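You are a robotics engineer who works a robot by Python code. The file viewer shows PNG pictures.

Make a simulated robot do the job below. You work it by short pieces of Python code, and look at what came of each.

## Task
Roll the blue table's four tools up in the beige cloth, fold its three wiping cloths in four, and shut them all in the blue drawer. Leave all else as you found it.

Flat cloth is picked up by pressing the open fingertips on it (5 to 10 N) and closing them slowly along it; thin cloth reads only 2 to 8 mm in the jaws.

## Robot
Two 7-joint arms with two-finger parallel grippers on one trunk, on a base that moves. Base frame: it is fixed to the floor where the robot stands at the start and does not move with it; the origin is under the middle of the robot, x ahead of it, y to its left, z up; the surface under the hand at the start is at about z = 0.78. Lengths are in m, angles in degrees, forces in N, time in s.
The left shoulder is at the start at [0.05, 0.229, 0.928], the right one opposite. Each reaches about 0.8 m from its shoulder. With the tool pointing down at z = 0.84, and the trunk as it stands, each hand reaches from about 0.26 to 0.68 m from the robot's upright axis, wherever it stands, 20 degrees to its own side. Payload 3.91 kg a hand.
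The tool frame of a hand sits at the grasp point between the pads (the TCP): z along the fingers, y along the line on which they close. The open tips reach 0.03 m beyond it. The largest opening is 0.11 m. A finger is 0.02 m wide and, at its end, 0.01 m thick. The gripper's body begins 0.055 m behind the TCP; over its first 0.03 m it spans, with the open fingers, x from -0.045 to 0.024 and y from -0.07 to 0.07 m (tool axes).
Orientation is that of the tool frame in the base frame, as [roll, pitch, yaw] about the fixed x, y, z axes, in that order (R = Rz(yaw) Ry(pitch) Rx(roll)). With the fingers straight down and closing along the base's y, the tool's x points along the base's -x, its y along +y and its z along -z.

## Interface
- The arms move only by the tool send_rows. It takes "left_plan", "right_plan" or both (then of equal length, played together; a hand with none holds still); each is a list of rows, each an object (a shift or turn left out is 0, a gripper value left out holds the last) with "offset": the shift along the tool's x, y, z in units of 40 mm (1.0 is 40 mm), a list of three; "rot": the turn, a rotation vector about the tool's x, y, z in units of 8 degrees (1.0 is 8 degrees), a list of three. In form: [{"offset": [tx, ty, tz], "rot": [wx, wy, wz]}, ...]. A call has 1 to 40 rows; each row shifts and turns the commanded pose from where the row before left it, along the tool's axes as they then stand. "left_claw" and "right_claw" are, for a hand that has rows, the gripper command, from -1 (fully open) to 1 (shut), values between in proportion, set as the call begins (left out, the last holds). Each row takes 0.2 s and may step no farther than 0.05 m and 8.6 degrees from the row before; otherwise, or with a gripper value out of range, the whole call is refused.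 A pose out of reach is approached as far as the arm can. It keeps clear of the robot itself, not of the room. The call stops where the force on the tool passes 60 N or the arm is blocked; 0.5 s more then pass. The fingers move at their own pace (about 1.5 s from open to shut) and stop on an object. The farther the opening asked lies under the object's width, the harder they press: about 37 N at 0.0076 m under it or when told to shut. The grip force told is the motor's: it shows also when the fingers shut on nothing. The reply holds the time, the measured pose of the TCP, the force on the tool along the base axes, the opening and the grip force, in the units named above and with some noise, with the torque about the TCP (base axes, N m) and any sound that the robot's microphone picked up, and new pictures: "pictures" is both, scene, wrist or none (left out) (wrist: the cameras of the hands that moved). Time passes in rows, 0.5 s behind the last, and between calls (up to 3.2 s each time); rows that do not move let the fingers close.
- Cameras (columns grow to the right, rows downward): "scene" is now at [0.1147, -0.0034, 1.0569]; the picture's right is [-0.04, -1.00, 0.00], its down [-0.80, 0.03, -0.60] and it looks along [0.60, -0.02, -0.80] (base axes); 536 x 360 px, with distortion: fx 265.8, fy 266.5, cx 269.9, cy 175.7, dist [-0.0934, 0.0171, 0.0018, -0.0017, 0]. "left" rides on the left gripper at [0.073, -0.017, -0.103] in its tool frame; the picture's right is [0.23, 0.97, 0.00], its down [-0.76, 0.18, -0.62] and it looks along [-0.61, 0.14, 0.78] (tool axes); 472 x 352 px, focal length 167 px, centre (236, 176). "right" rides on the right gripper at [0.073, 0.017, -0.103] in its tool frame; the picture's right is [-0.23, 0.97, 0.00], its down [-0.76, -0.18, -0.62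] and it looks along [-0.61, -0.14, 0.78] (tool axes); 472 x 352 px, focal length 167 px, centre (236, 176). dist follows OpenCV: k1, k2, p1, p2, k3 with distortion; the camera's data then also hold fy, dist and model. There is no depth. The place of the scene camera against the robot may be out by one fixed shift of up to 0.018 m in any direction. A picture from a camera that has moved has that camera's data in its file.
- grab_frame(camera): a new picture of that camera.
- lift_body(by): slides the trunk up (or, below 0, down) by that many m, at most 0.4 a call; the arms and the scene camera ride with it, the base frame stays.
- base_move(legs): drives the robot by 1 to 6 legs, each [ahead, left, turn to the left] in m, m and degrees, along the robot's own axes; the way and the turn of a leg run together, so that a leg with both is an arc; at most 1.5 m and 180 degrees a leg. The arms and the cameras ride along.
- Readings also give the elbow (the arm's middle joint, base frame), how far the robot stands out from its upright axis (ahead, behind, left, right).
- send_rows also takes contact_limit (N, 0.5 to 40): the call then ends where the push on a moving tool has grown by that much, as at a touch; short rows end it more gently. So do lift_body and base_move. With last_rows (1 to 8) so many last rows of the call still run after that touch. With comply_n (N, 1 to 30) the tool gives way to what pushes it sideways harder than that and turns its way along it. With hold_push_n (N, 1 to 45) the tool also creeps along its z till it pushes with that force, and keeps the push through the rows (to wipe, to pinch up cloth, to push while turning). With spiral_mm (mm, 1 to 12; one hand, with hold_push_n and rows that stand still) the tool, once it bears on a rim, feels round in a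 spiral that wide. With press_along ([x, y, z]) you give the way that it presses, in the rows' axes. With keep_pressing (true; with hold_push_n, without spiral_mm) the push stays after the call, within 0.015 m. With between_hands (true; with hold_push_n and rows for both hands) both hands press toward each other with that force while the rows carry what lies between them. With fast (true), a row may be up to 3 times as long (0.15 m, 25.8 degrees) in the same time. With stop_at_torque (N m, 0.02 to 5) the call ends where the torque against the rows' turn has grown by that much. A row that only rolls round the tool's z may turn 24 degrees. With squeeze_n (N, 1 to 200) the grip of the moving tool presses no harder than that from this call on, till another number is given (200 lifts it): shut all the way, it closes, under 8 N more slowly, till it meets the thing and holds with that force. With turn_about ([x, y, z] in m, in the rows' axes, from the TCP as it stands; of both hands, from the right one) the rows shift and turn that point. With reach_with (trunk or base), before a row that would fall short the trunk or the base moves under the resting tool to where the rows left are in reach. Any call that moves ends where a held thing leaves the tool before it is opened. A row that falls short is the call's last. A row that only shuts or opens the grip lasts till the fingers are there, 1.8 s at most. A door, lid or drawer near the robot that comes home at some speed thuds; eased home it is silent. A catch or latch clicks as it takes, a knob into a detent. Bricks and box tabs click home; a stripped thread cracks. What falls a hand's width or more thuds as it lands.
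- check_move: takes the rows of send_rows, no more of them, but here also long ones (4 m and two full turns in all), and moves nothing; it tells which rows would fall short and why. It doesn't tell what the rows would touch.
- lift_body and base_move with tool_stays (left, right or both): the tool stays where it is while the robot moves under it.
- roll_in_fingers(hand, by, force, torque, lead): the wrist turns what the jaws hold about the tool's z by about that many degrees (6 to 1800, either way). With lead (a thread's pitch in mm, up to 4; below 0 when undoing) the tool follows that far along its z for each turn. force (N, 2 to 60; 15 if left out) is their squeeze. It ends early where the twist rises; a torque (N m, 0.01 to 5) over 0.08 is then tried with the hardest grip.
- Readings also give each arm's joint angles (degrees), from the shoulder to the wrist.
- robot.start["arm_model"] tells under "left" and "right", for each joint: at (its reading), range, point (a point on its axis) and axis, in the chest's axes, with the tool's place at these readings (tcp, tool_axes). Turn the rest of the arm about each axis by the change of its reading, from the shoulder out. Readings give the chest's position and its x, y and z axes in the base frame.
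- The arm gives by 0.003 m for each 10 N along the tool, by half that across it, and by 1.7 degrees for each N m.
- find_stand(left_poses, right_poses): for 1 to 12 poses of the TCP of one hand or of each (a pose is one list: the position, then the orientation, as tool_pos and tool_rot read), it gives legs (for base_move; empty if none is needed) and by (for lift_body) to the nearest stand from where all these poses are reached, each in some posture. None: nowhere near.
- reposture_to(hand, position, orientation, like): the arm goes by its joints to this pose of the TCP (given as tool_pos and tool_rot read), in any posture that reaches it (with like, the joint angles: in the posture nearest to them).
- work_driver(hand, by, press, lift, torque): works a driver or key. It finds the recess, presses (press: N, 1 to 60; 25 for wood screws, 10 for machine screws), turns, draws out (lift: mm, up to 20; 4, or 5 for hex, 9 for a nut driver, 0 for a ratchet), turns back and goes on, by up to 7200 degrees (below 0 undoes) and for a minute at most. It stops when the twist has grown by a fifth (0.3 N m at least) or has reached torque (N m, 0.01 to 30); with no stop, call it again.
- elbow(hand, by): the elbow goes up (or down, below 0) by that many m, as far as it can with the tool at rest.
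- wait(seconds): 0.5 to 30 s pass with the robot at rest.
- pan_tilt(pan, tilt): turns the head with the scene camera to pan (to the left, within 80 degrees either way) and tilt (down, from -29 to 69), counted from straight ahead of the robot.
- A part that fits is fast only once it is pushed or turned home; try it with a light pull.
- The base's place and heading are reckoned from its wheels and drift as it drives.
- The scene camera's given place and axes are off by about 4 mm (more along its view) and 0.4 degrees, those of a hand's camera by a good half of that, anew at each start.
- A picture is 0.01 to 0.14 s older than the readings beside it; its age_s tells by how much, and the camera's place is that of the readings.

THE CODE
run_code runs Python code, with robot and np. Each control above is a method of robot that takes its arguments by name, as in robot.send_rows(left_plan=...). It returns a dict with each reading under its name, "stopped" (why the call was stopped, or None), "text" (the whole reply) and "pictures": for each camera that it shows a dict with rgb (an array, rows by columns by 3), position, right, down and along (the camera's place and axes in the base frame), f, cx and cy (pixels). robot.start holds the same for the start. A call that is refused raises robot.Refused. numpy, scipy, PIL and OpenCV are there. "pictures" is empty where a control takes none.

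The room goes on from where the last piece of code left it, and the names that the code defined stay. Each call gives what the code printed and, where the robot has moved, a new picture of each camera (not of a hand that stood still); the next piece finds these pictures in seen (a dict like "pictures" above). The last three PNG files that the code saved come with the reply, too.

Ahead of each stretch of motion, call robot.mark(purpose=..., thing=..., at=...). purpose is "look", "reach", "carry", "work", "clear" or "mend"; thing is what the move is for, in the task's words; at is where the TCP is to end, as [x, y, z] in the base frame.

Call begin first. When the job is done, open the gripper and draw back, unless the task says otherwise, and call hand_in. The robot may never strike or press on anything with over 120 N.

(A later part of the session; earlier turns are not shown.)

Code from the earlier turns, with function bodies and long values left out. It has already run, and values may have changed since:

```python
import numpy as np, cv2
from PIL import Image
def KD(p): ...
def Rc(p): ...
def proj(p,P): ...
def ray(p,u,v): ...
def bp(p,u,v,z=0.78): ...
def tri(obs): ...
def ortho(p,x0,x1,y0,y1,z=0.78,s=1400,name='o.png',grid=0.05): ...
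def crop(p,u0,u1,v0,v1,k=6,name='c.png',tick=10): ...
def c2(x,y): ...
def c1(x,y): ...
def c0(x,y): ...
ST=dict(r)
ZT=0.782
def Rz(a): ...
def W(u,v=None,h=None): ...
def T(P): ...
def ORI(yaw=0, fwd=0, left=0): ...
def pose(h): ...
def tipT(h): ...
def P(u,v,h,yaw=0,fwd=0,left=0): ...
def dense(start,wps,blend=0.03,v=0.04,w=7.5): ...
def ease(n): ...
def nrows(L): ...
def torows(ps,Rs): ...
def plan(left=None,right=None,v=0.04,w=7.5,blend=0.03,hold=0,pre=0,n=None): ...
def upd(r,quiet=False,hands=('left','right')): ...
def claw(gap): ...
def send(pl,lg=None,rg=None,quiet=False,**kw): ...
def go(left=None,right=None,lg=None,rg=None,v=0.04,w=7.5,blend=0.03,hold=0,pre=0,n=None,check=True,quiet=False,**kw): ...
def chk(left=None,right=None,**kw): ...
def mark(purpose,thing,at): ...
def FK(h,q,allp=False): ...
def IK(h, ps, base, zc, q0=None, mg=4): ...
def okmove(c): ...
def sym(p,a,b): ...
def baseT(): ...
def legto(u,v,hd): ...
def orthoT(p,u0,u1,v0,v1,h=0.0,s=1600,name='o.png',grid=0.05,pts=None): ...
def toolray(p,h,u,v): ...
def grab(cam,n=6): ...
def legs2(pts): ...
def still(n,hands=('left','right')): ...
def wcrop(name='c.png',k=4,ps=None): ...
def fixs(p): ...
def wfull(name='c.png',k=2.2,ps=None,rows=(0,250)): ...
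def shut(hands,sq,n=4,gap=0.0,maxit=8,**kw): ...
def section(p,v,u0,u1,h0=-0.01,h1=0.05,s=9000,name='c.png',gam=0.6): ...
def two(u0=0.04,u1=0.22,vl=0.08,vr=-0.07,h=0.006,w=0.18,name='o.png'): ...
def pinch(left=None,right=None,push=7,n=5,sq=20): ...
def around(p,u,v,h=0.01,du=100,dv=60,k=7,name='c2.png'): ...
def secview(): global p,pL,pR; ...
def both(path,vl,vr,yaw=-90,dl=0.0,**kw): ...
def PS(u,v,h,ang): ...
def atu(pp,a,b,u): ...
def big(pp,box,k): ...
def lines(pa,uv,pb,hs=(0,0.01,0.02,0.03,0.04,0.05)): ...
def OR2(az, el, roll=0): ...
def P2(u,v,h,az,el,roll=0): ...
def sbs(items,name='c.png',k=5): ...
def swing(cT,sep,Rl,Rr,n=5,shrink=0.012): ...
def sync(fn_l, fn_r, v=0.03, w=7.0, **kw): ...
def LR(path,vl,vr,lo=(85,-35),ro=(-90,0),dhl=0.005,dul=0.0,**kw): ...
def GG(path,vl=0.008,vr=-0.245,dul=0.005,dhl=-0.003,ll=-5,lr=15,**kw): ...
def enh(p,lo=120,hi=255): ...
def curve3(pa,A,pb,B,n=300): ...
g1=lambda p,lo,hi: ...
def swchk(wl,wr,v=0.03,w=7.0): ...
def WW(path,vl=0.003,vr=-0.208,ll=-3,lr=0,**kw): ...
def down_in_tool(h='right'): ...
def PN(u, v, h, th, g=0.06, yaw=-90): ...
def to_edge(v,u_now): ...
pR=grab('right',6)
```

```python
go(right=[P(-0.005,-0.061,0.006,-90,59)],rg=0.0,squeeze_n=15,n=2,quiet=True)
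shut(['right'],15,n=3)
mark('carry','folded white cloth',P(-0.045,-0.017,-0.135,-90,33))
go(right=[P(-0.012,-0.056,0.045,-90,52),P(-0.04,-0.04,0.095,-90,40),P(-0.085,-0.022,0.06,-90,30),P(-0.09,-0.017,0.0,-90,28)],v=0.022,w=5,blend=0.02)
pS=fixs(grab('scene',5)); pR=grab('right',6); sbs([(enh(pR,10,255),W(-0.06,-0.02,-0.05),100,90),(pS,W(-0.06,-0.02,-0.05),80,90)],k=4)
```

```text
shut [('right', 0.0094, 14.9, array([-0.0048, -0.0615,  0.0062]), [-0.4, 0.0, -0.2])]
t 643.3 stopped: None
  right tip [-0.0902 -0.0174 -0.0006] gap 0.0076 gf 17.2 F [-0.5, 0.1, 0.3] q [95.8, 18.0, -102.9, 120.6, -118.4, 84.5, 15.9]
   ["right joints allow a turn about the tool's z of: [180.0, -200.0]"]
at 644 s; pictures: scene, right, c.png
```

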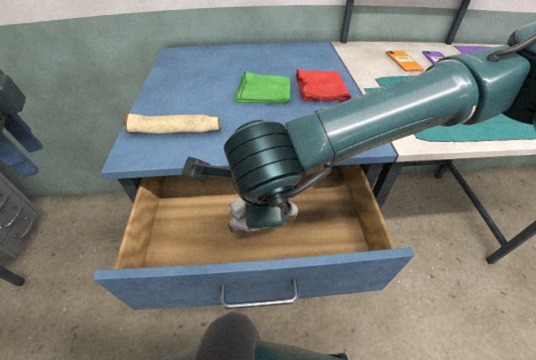

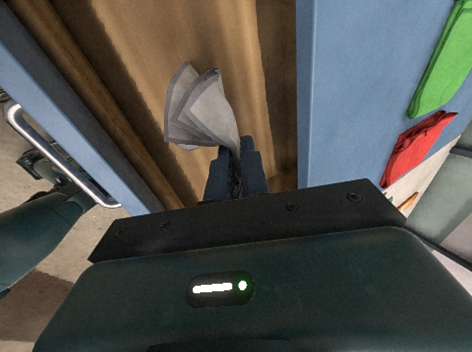

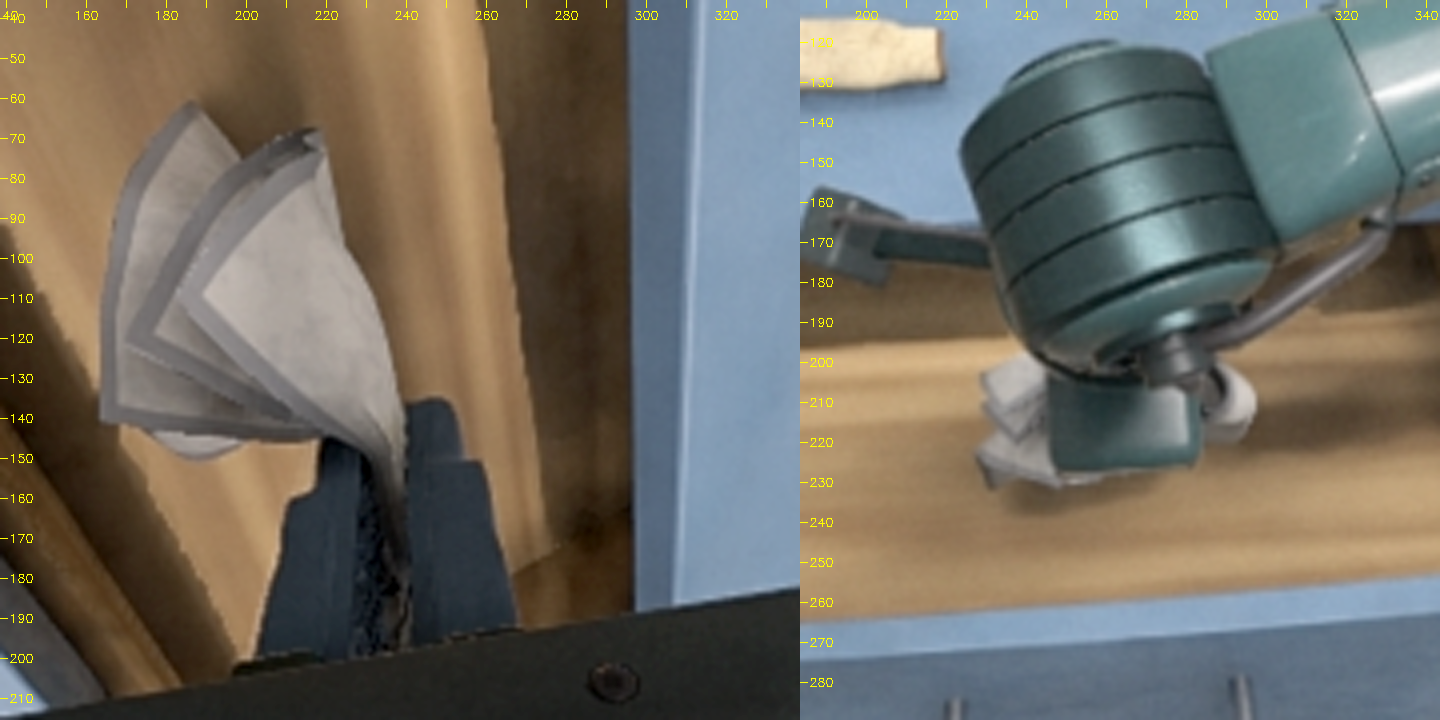

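```python
def lay1(v,ll=0):
    return [P(-0.07,v,-0.033,-90,42,ll),P(-0.03,v,-0.041,-90,52,ll),P(-0.002,v,-0.048,-90,54,ll),P(-0.006,v,-0.072,-90,47,ll),P(-0.032,v,-0.105,-90,38,ll)]
go(right=lay1(-0.017),v=0.018,w=5,blend=0.008)
pS=fixs(grab('scene',5)); pR=grab('right',6); sbs([(enh(pR,0,200),W(0.0,-0.02,-0.13),100,90),(pS,W(-0.02,-0.02,-0.12),80,90)],k=4)
```

```text
t 646.5 stopped: None
  right tip [-0.0315 -0.0171 -0.1047] gap 0.0076 gf 17.3 F [-0.6, -0.3, 0.2] q [86.8, 13.2, -118.0, 108.0, -142.1, 74.6, 23.0]
   ["right joints allow a turn about the tool's z of: [180.0, -220.0]"]
at 647 s; pictures: scene, right, c.png
```

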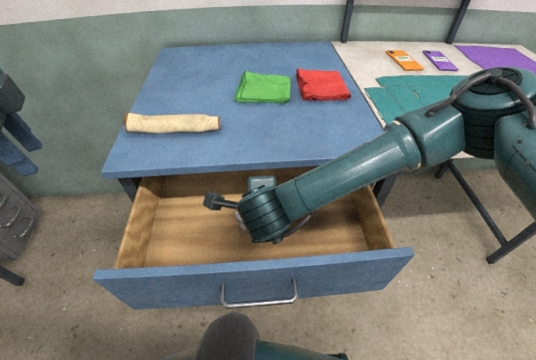

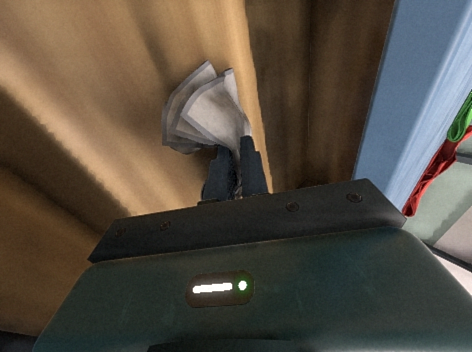

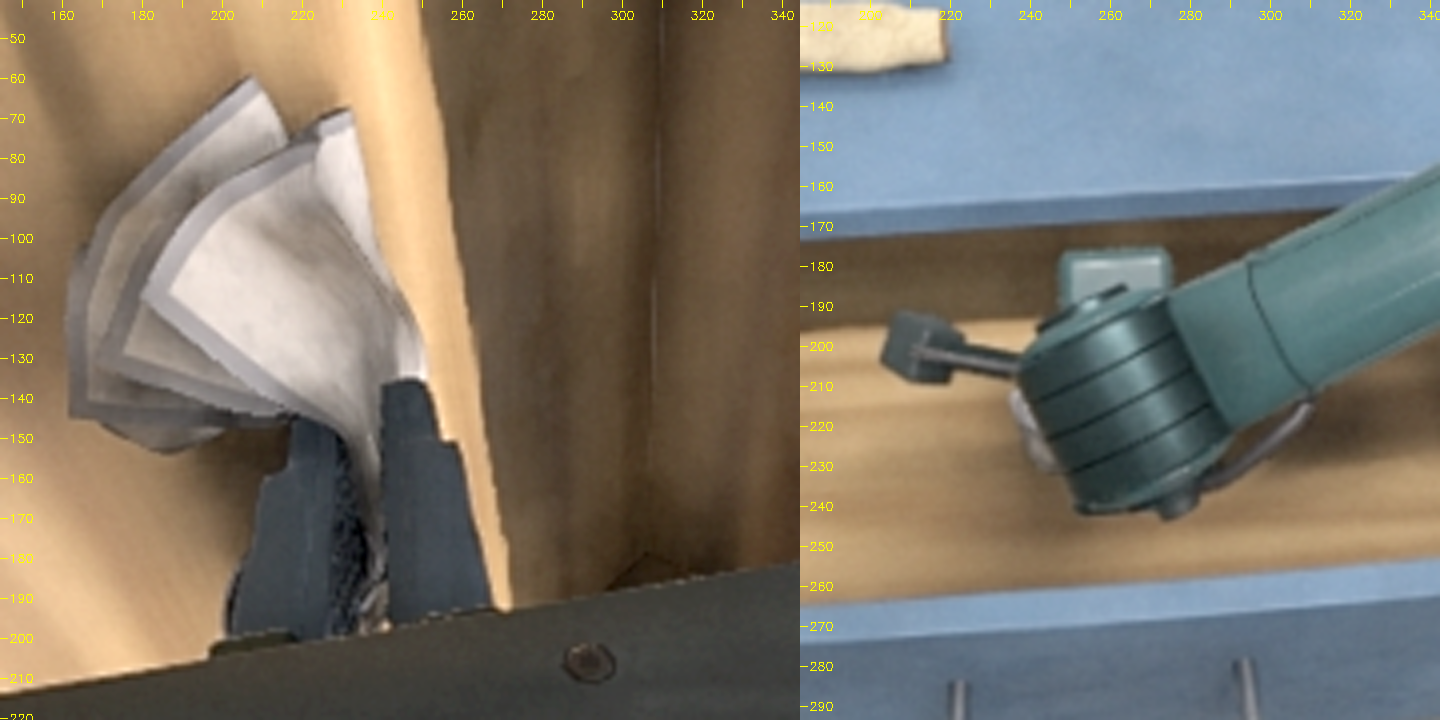

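```python
print(T(pR['position']))
for nm,b in [('lower far-left',(207,60)),('top far-left',(232,67)),('top near-left',(180,114)),('3rd near-left',(169,131)),('2nd near-left',(161.5,144)),('bottom',(186,153))]:
    print(nm,[T(bp(pR,*b,ZT+h)).round(3).tolist() for h in (-0.15,-0.135,-0.12,-0.105)])
crop(enh(pR,0,170),140,280,45,205,7,'c.png')
pL=grab('left',6); crop(pL,90,270,60,210,6,'c2.png')
```

```text
[-0.1005  0.0562  0.0109]
lower far-left [[-0.01, 0.05, -0.15], [-0.018, 0.051, -0.135], [-0.027, 0.052, -0.12], [-0.035, 0.052, -0.105]]
top far-left [[0.015, 0.039, -0.15], [0.004, 0.04, -0.135], [-0.006, 0.042, -0.12], [-0.017, 0.044, -0.105]]
top near-left [[-0.053, 0.018, -0.15], [-0.057, 0.022, -0.135], [-0.062, 0.025, -0.12], [-0.066, 0.029, -0.105]]
3rd near-left [[-0.069, 0.009, -0.15], [-0.072, 0.013, -0.135], [-0.075, 0.018, -0.12], [-0.078, 0.022, -0.105]]
2nd near-left [[-0.08, 0.001, -0.15], [-0.082, 0.006, -0.135], [-0.084, 0.011, -0.12], [-0.086, 0.017, -0.105]]
bottom [[-0.064, -0.018, -0.15], [-0.067, -0.011, -0.135], [-0.071, -0.004, -0.12], [-0.074, 0.003, -0.105]]
at 647 s; pictures: c.png, c2.png
```

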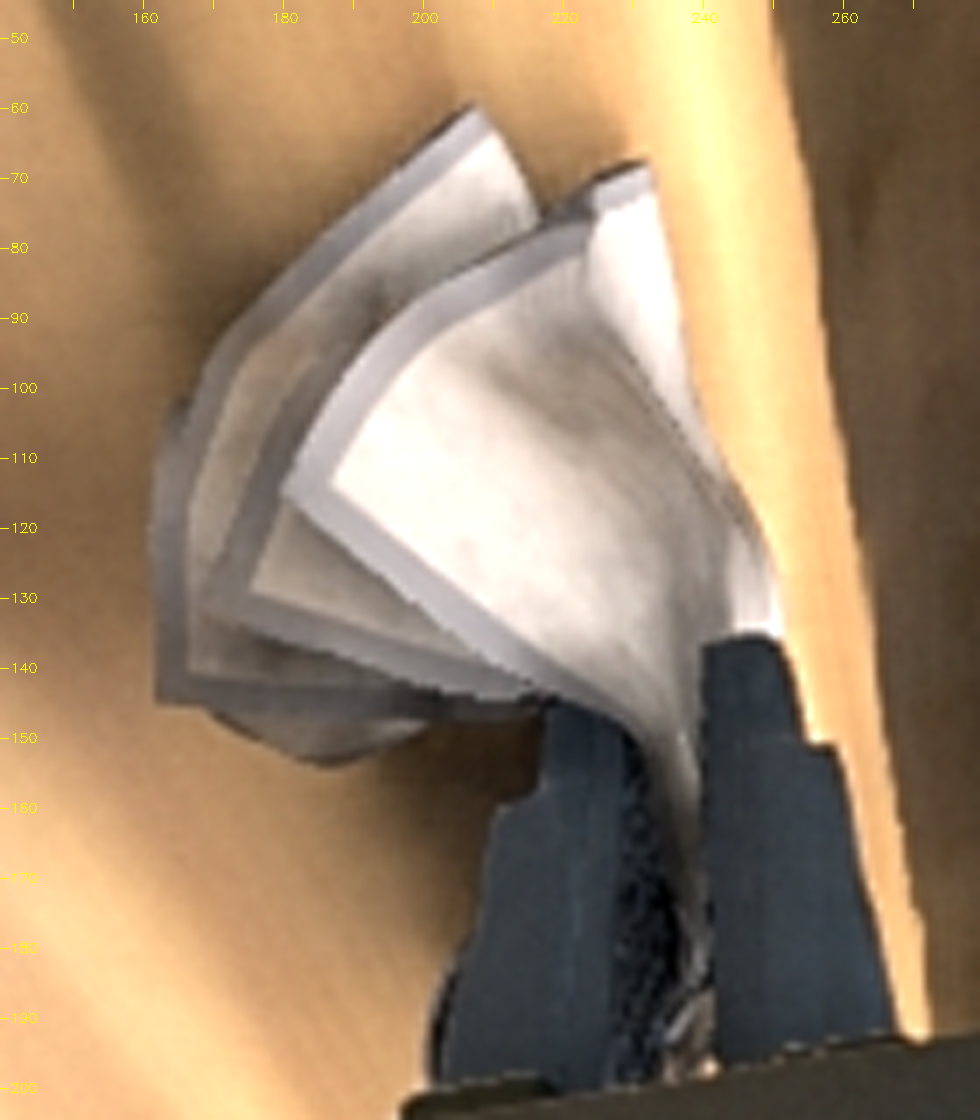

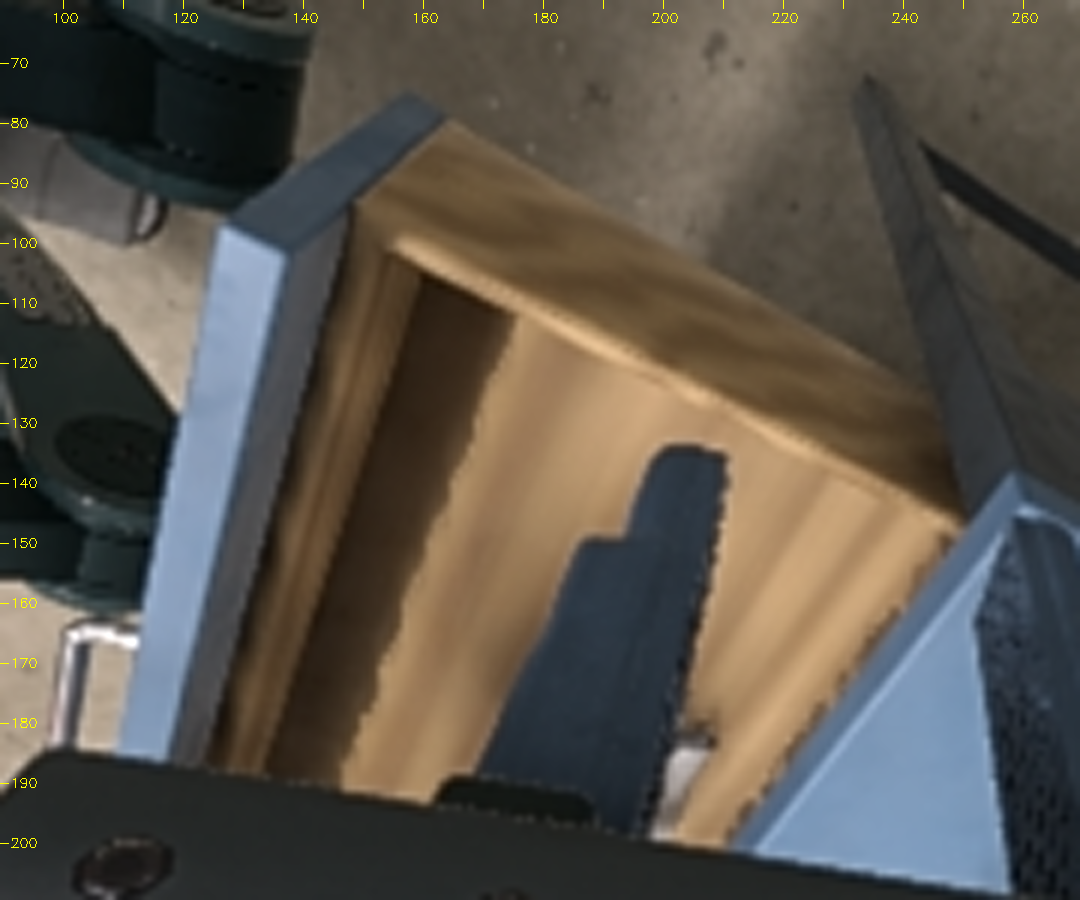

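```python
go(right=[P(-0.055,-0.003,-0.106,-90,24),P(-0.075,0.0,-0.112,-90,12),P(-0.088,-0.008,-0.123,-90,10),P(-0.095,-0.02,-0.131,-90,10)],v=0.012,w=5,blend=0.006)
pS=fixs(grab('scene',5)); pR=grab('right',6); sbs([(enh(pR,0,200),W(-0.07,0.0,-0.14),90,90),(pS,W(-0.06,-0.02,-0.12),70,90)],k=5)
```

```text
t 649.0 stopped: None
  right tip [-0.0954 -0.0205 -0.1315] gap 0.0072 gf 17.1 F [-0.5, 0.0, 0.0] q [84.4, 16.3, -111.0, 103.4, -111.3, 69.9, 3.6]
   ["right joints allow a turn about the tool's z of: [210.0, -180.0]"]
at 649 s; pictures: scene, right, c.png
```

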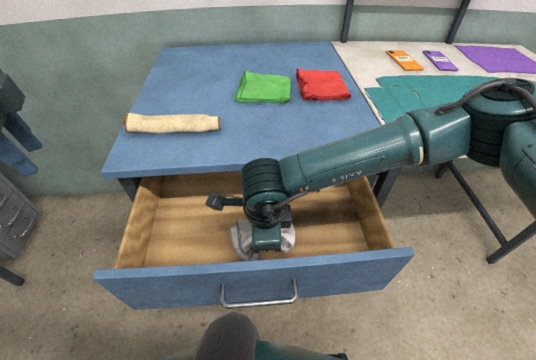

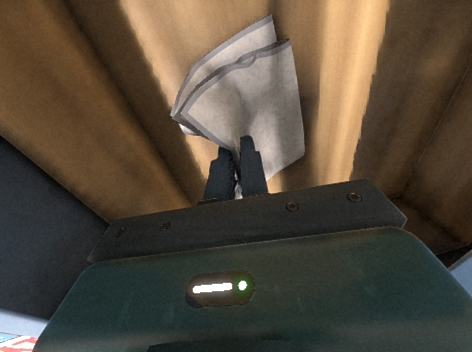

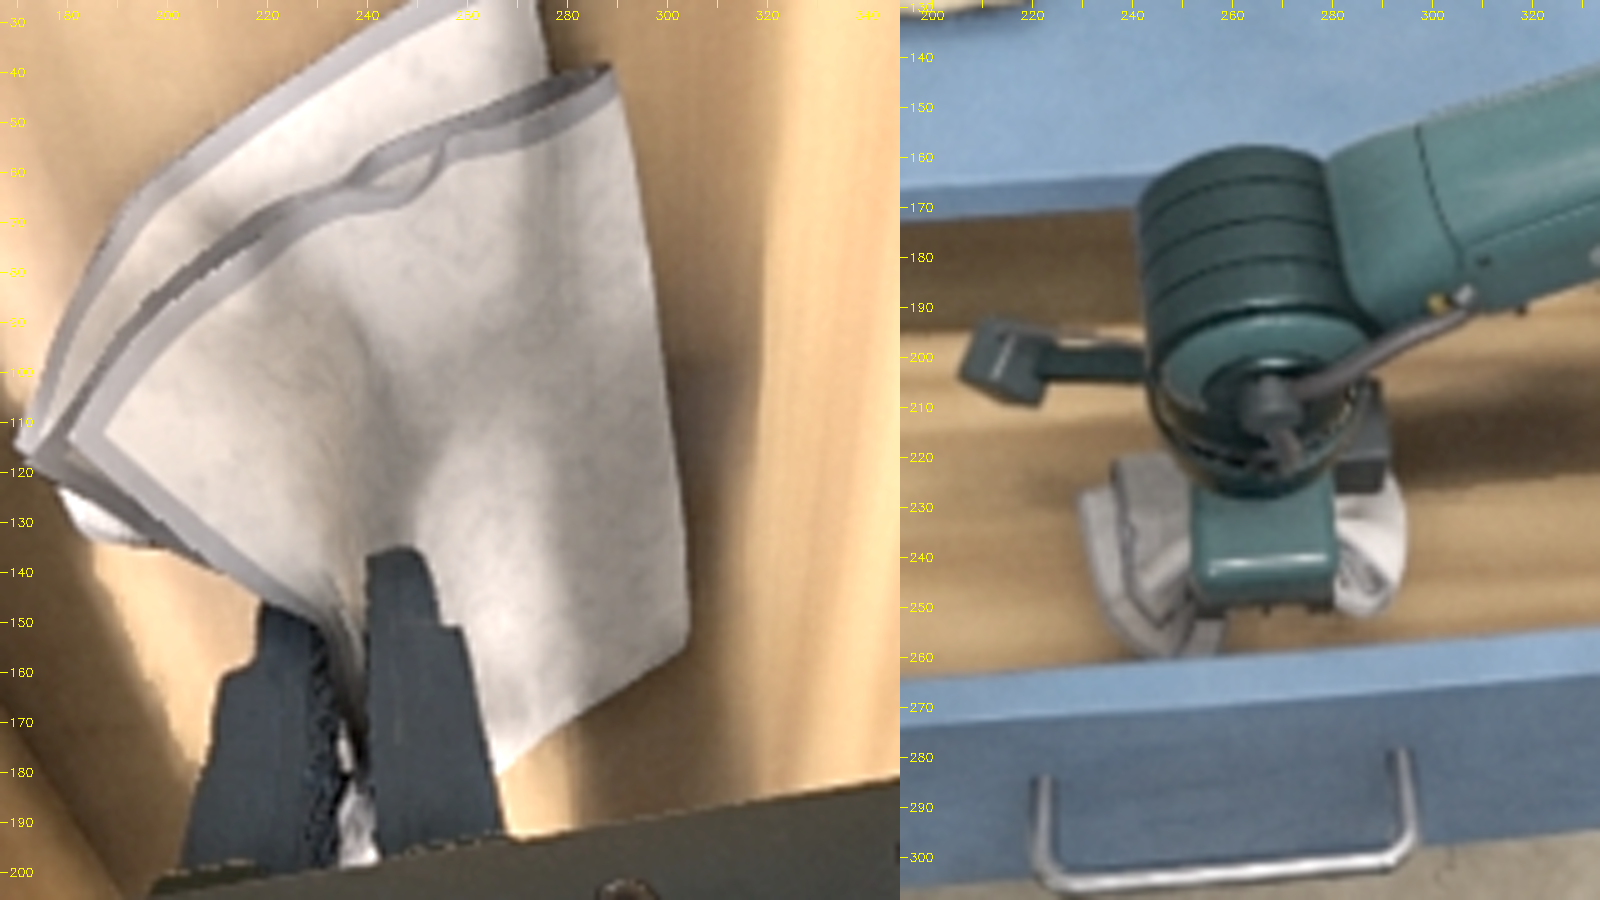

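```python
for h in (-0.13,-0.14,-0.15,-0.16):
    a=T(bp(pR,289,38,ZT+h));b=T(bp(pR,304,156,ZT+h));c_=T(bp(pR,271,15,ZT+h)); print(h,a.round(3),b.round(3),np.linalg.norm(a-b).round(4),c_.round(3),T(bp(pS,229.5,227,ZT+h)).round(3))
X,e=tri([(pR,271.5,15),(pS,229.5,227)]); print(T(X),e)
X,e=tri([(pR,289,38),(pS,236,221)]); print(T(X),e)
X,e=tri([(pR,180,113),(pS,246,254)]); print(T(X),e)
crop(enh(pS,40,220),220,305,205,270,12,'s.png')
```

```text
-0.13 [-0.044  0.048 -0.13 ] [-0.032 -0.048 -0.13 ] 0.0965 [-0.055  0.061 -0.13 ] [-0.067  0.057 -0.13 ]
-0.14 [-0.04   0.047 -0.14 ] [-0.027 -0.056 -0.14 ] 0.1037 [-0.052  0.062 -0.14 ] [-0.061  0.058 -0.14 ]
-0.15 [-0.036  0.047 -0.15 ] [-0.022 -0.063 -0.15 ] 0.111 [-0.048  0.062 -0.15 ] [-0.055  0.06  -0.15 ]
-0.16 [-0.031  0.046 -0.16 ] [-0.016 -0.071 -0.16 ] 0.1182 [-0.045  0.063 -0.16 ] [-0.049  0.061 -0.16 ]
[-0.0376  0.0635 -0.1785] [np.float64(0.00020859137782124377), np.float64(0.0002085913778212604)]
[-0.0285  0.0465 -0.1675] [np.float64(0.0006174687746292996), np.float64(0.0006174687746292248)]
[-0.1301  0.0221 -0.1339] [np.float64(0.00034951626091824786), np.float64(0.000349516260918261)]
at 649 s; pictures: s.png
```

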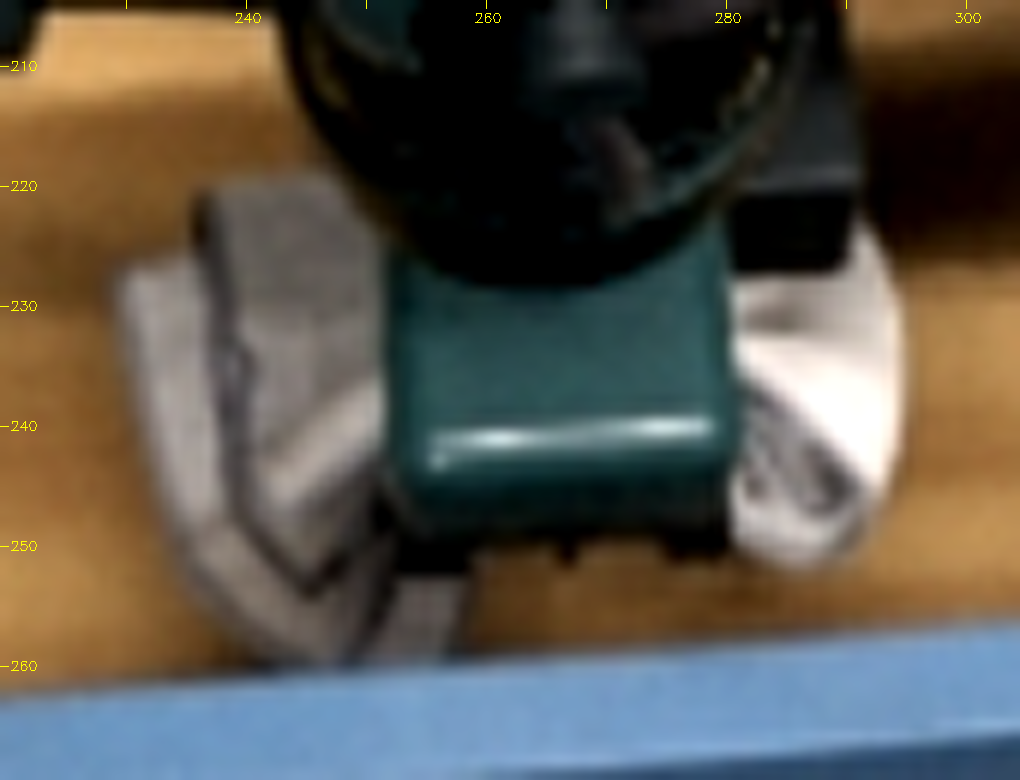

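```python
go(right=[P(-0.105,-0.012,-0.145,-90,5),P(-0.112,-0.02,-0.163,-90,3)],v=0.01,w=5,blend=0.005,contact_limit=4)
pS=fixs(grab('scene',5)); pR=grab('right',6); sbs([(enh(pR,0,200),W(-0.09,0.0,-0.17),100,90),(pS,W(-0.08,-0.02,-0.16),60,90)],k=5)
```

```text
t 651.0 stopped: None
  right tip [-0.112  -0.0195 -0.1626] gap 0.0072 gf 16.6 F [-0.4, -0.4, 0.1] q [80.3, 15.5, -111.3, 99.0, -107.4, 68.2, -0.6]
   ["right joints allow a turn about the tool's z of: [210.0, -170.0]"]
at 651 s; pictures: scene, right, c.png
```

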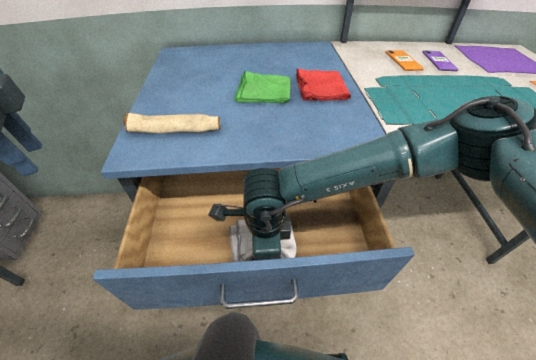

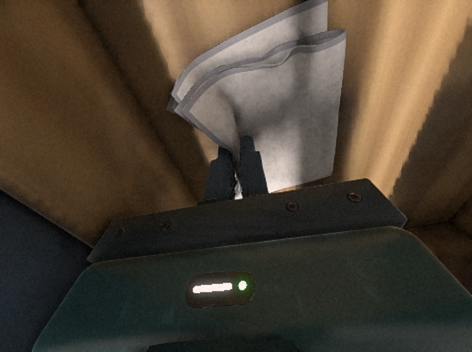

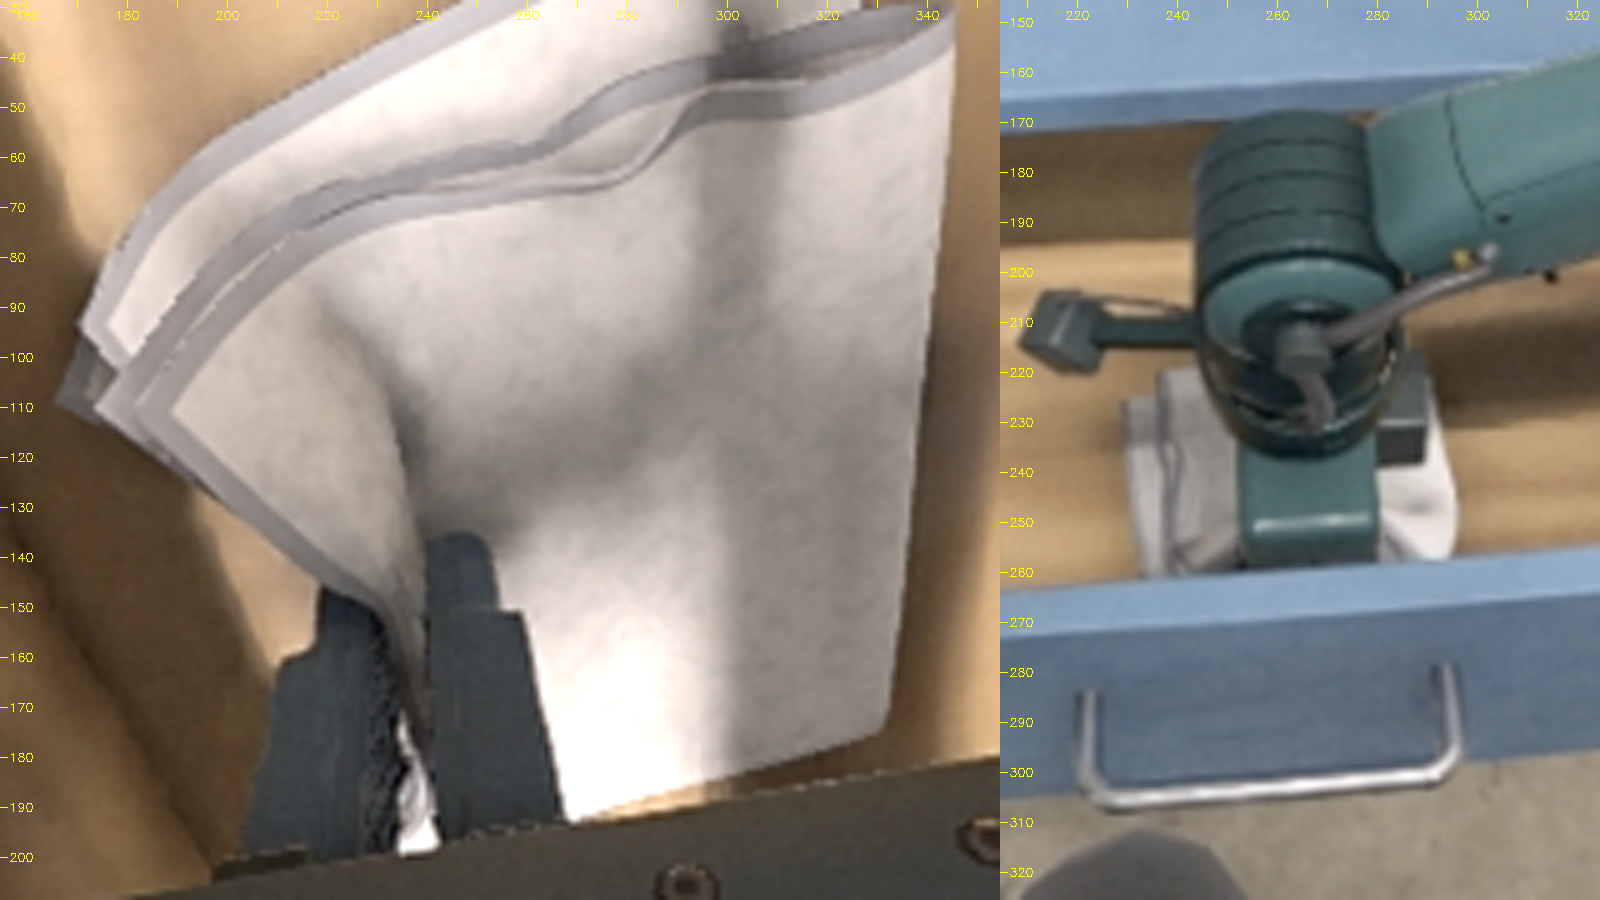

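```python
print(tipT('right'),tipT('left'),baseT())
```

```text
[-0.112  -0.0195 -0.1626] [-0.0799  0.3209  0.1107] [-0.5021 -0.0063  0.    ]
at 651 s; pictures: none, as the robot has not moved
```

```python
pS=grab('scene'); pR=grab('right'); pL=grab('left')
Image.fromarray(cv2.resize(pS['rgb'],None,fx=2.5,fy=2.5,interpolation=cv2.INTER_CUBIC)).save('a.png')
Image.fromarray(cv2.resize(pR['rgb'],None,fx=2.5,fy=2.5,interpolation=cv2.INTER_CUBIC)).save('b.png')
Image.fromarray(cv2.resize(pL['rgb'],None,fx=2.5,fy=2.5,interpolation=cv2.INTER_CUBIC)).save('c.png')
print(ST['right_ft_force'],ST['right_joint angles'])
```

```text
[-0.4, -0.4, 0.1] [80.3, 15.5, -111.3, 99.0, -107.4, 68.2, -0.6]
at 651 s; pictures: a.png, b.png, c.png
```

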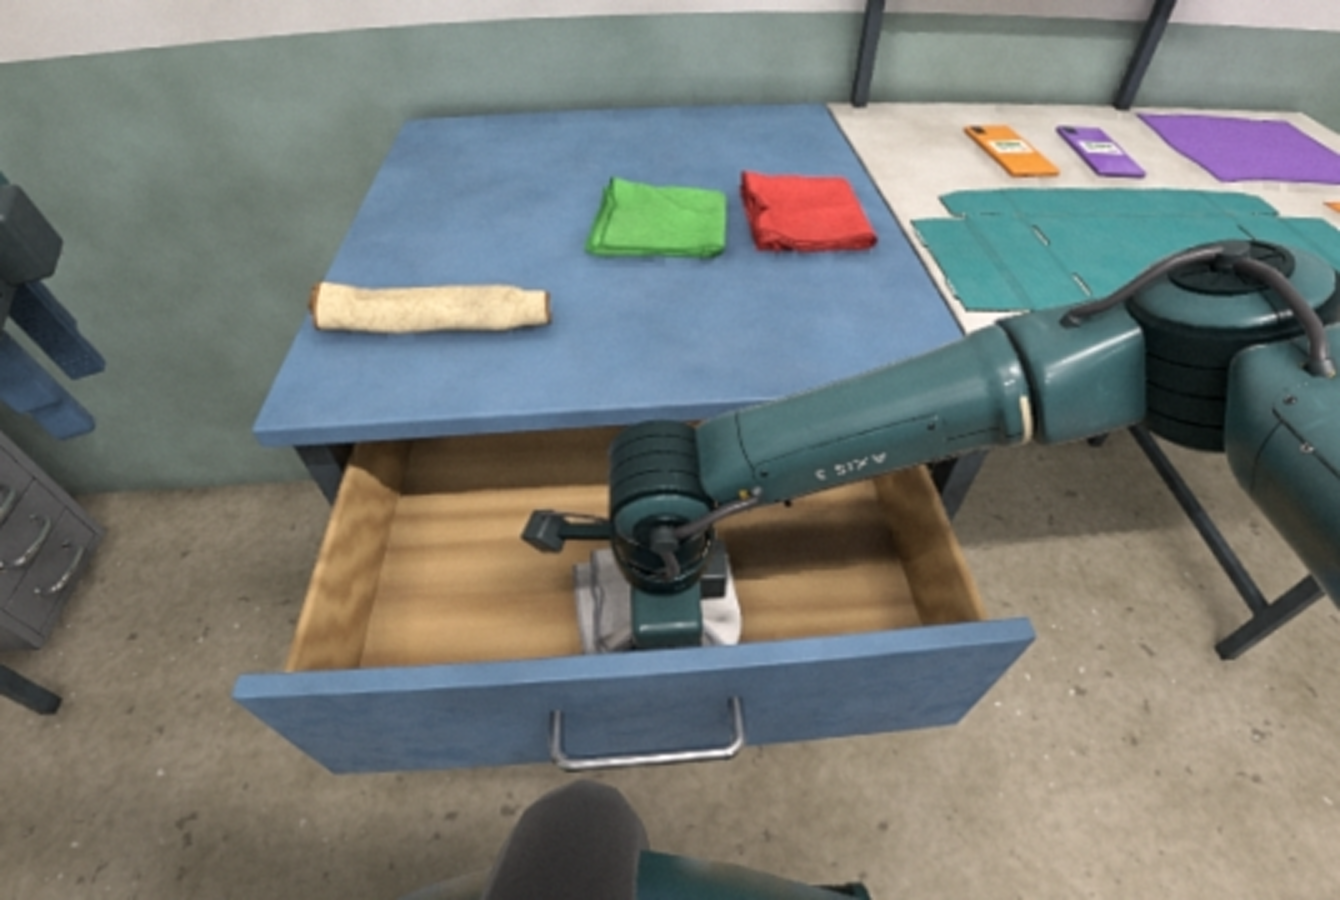

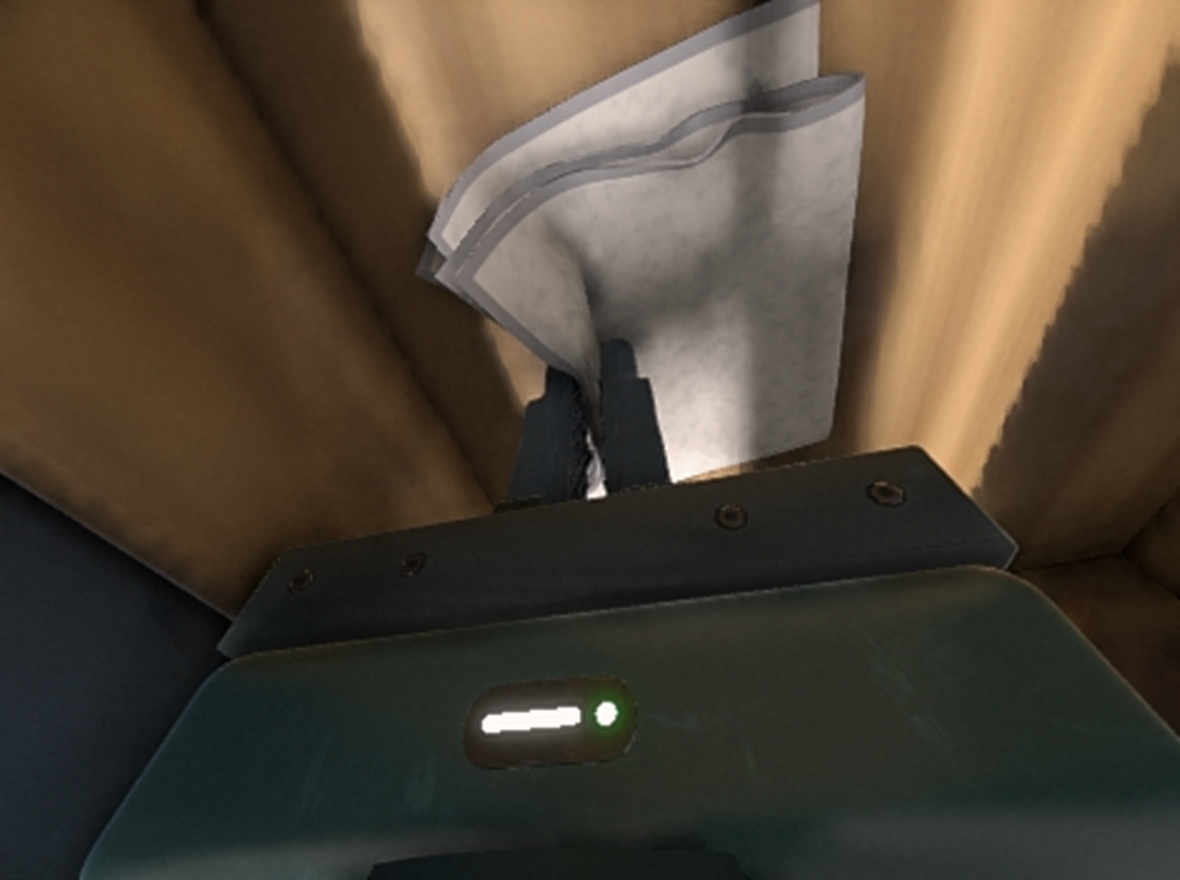

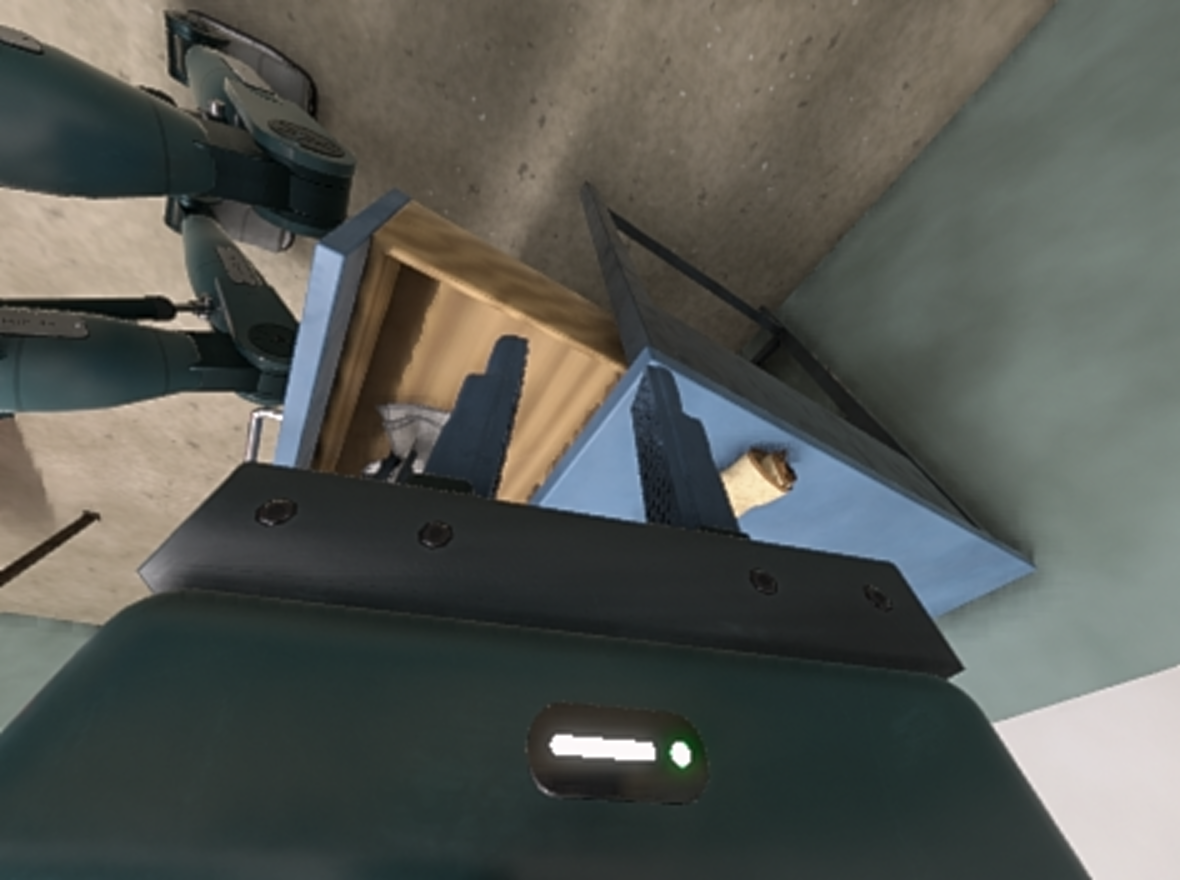

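```python
tgt=P(-0.116,-0.0195,-0.135,-90,0)
mark('clear','white wiping cloth',tgt)
go(right=[P(-0.118,-0.0195,-0.161,-90,-3),tgt],rg=0.044,pre=3,v=0.008,w=2.5,squeeze_n=200,contact_limit=10)
pR=grab('right'); pS=grab('scene')
Image.fromarray(cv2.resize(pR['rgb'],None,fx=2.5,fy=2.5,interpolation=cv2.INTER_CUBIC)).save('b.png')
```

```text
t 654.1 stopped: None
  right tip [-0.1162 -0.0198 -0.1351] gap 0.0443 gf 0.0 F [0.0, -0.1, 0.4] q [83.0, 16.2, -109.3, 99.9, -100.8, 70.6, -3.3]
   ["right joints allow a turn about the tool's z of: [180.0, -170.0]"]
at 654 s; pictures: scene, right, b.png
```

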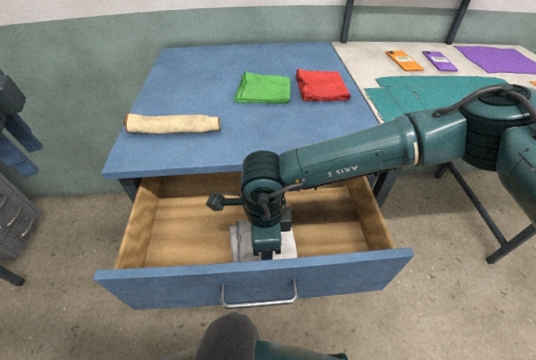

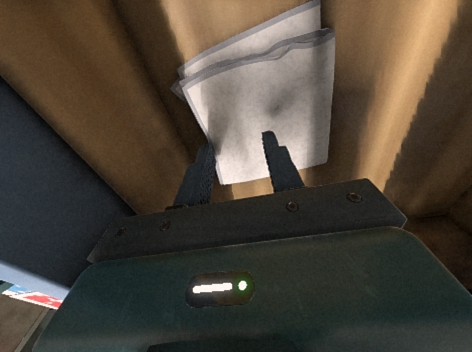

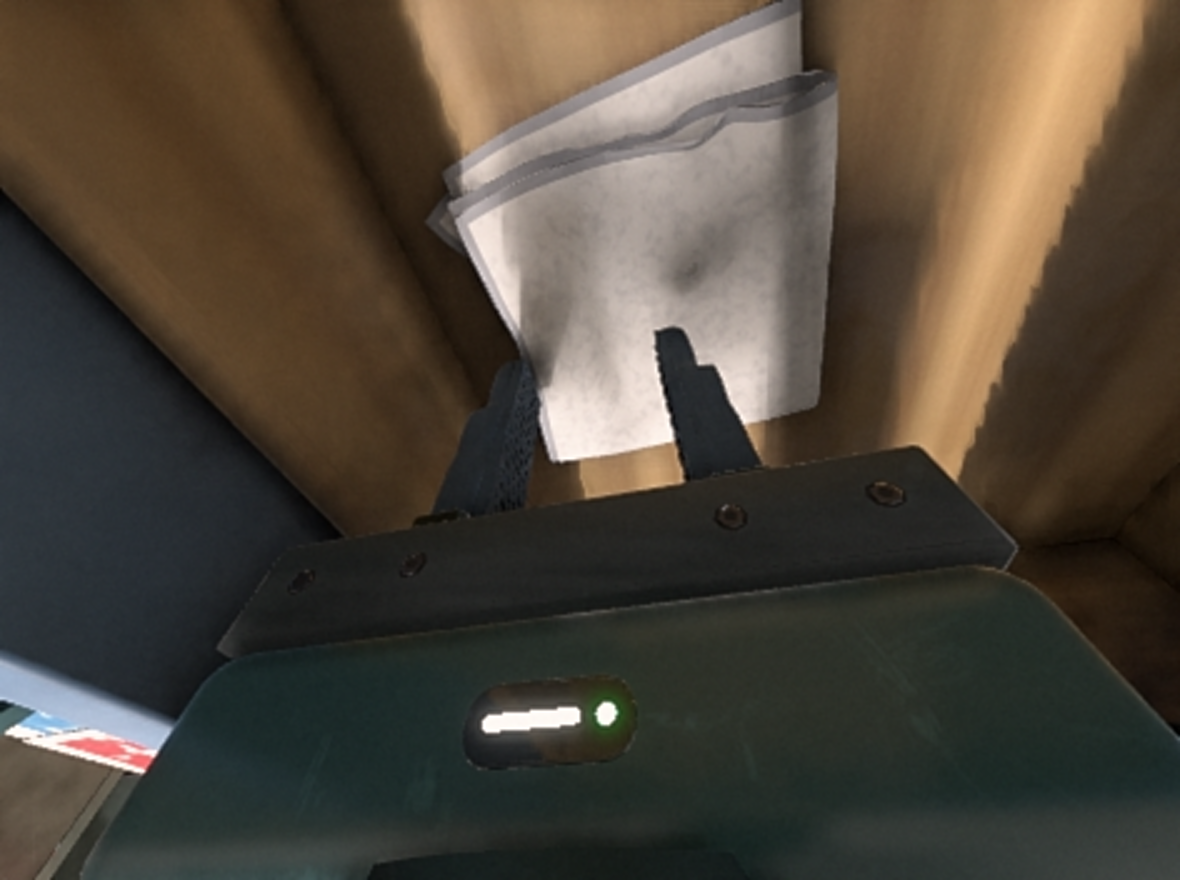

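```python
a=orthoT(pR,-0.2,0.15,-0.27,0.27,h=-0.172,s=1800,name='a.png')
b=orthoT(pS,-0.2,0.2,-0.3,0.3,h=-0.177,s=1600,name='b.png')
print(pR['position'],T(pR['position']))
```

```text
[0.3405 0.0728 0.7801] [-0.0993  0.0539 -0.0019]
at 654 s; pictures: a.png, b.png
```

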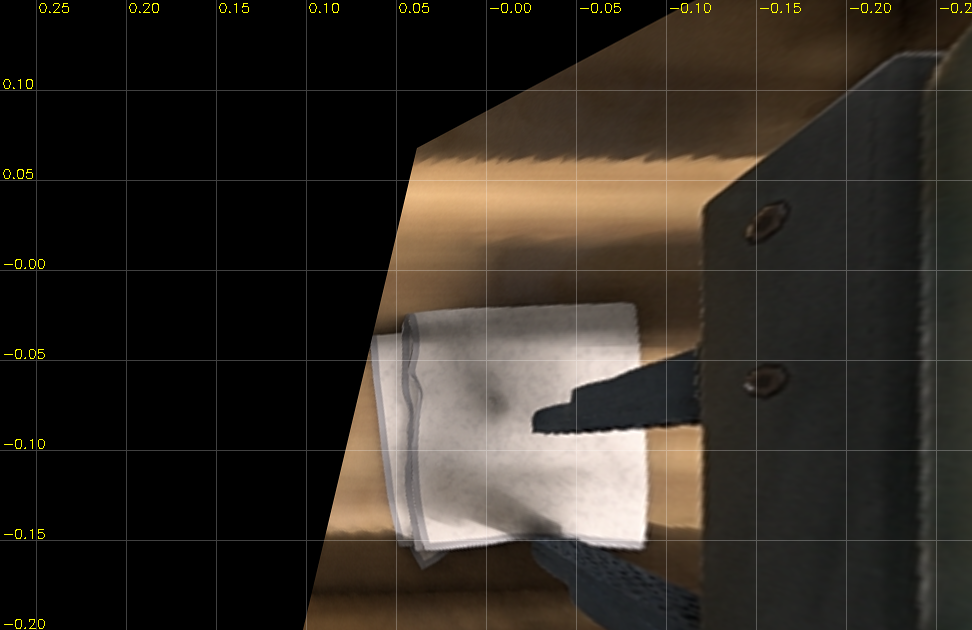

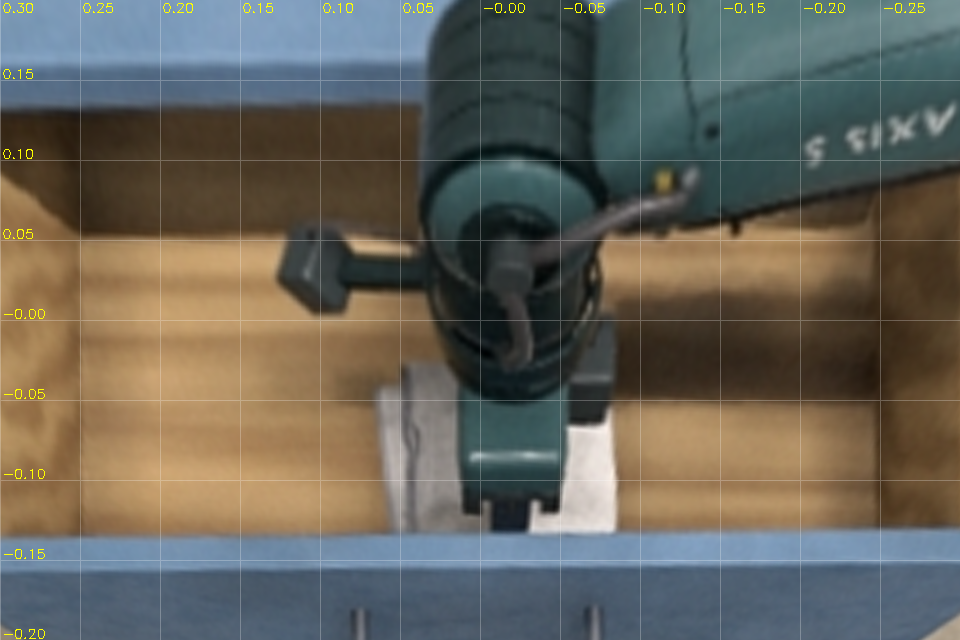

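```python
v=-0.018
p0=PN(-0.078,v,-0.168,14,0.012); p1=PN(-0.034,v,-0.168,27,0.012); p2=PN(0.010,v,-0.168,38,0.012)
print(IK('right',p2,tuple(baseT()),ST['chest_pos'][2] if 'chest_pos' in ST else 1.018))
mark('reach','white wiping cloth',p0)
go(right=[PN(-0.084,v,-0.148,12,0.012),p0],rg=0.012,v=0.012,w=4,blend=0.012,contact_limit=8)
mark('carry','white wiping cloth',p2)
dn=[float(x) for x in PN(0,0,0,20)[1].inv().apply([0,0,-1.0])]
go(right=[p1,p2],pre=3,v=0.009,w=3,hold_push_n=2.5,press_along=dn)
pR=grab('right'); pS=grab('scene')
a=orthoT(pR,-0.2,0.15,-0.27,0.27,h=-0.172,s=1800,name='a.png')
```

```text
(array([  87.,    5., -130.,   90., -140.,   59.,   26.]), 0.0)
t 657.0 stopped: None
  right tip [-0.0649 -0.0178 -0.1644] gap 0.0122 gf 0.0 F [-0.2, -0.2, 0.2] q [81.1, 13.9, -113.7, 96.2, -117.4, 65.6, 2.7]
   ["right joints allow a turn about the tool's z of: [210.0, -180.0]"]
t 660.3 stopped: None
  right tip [ 0.0206 -0.0182 -0.1609] gap 0.0122 gf 0.0 F [-0.7, -0.1, 1.0] q [78.9, 11.4, -118.2, 91.3, -146.3, 64.9, 16.5]
   ["right joints allow a turn about the tool's z of: [180.0, -210.0]"]
at 660 s; pictures: scene, right, a.png
```

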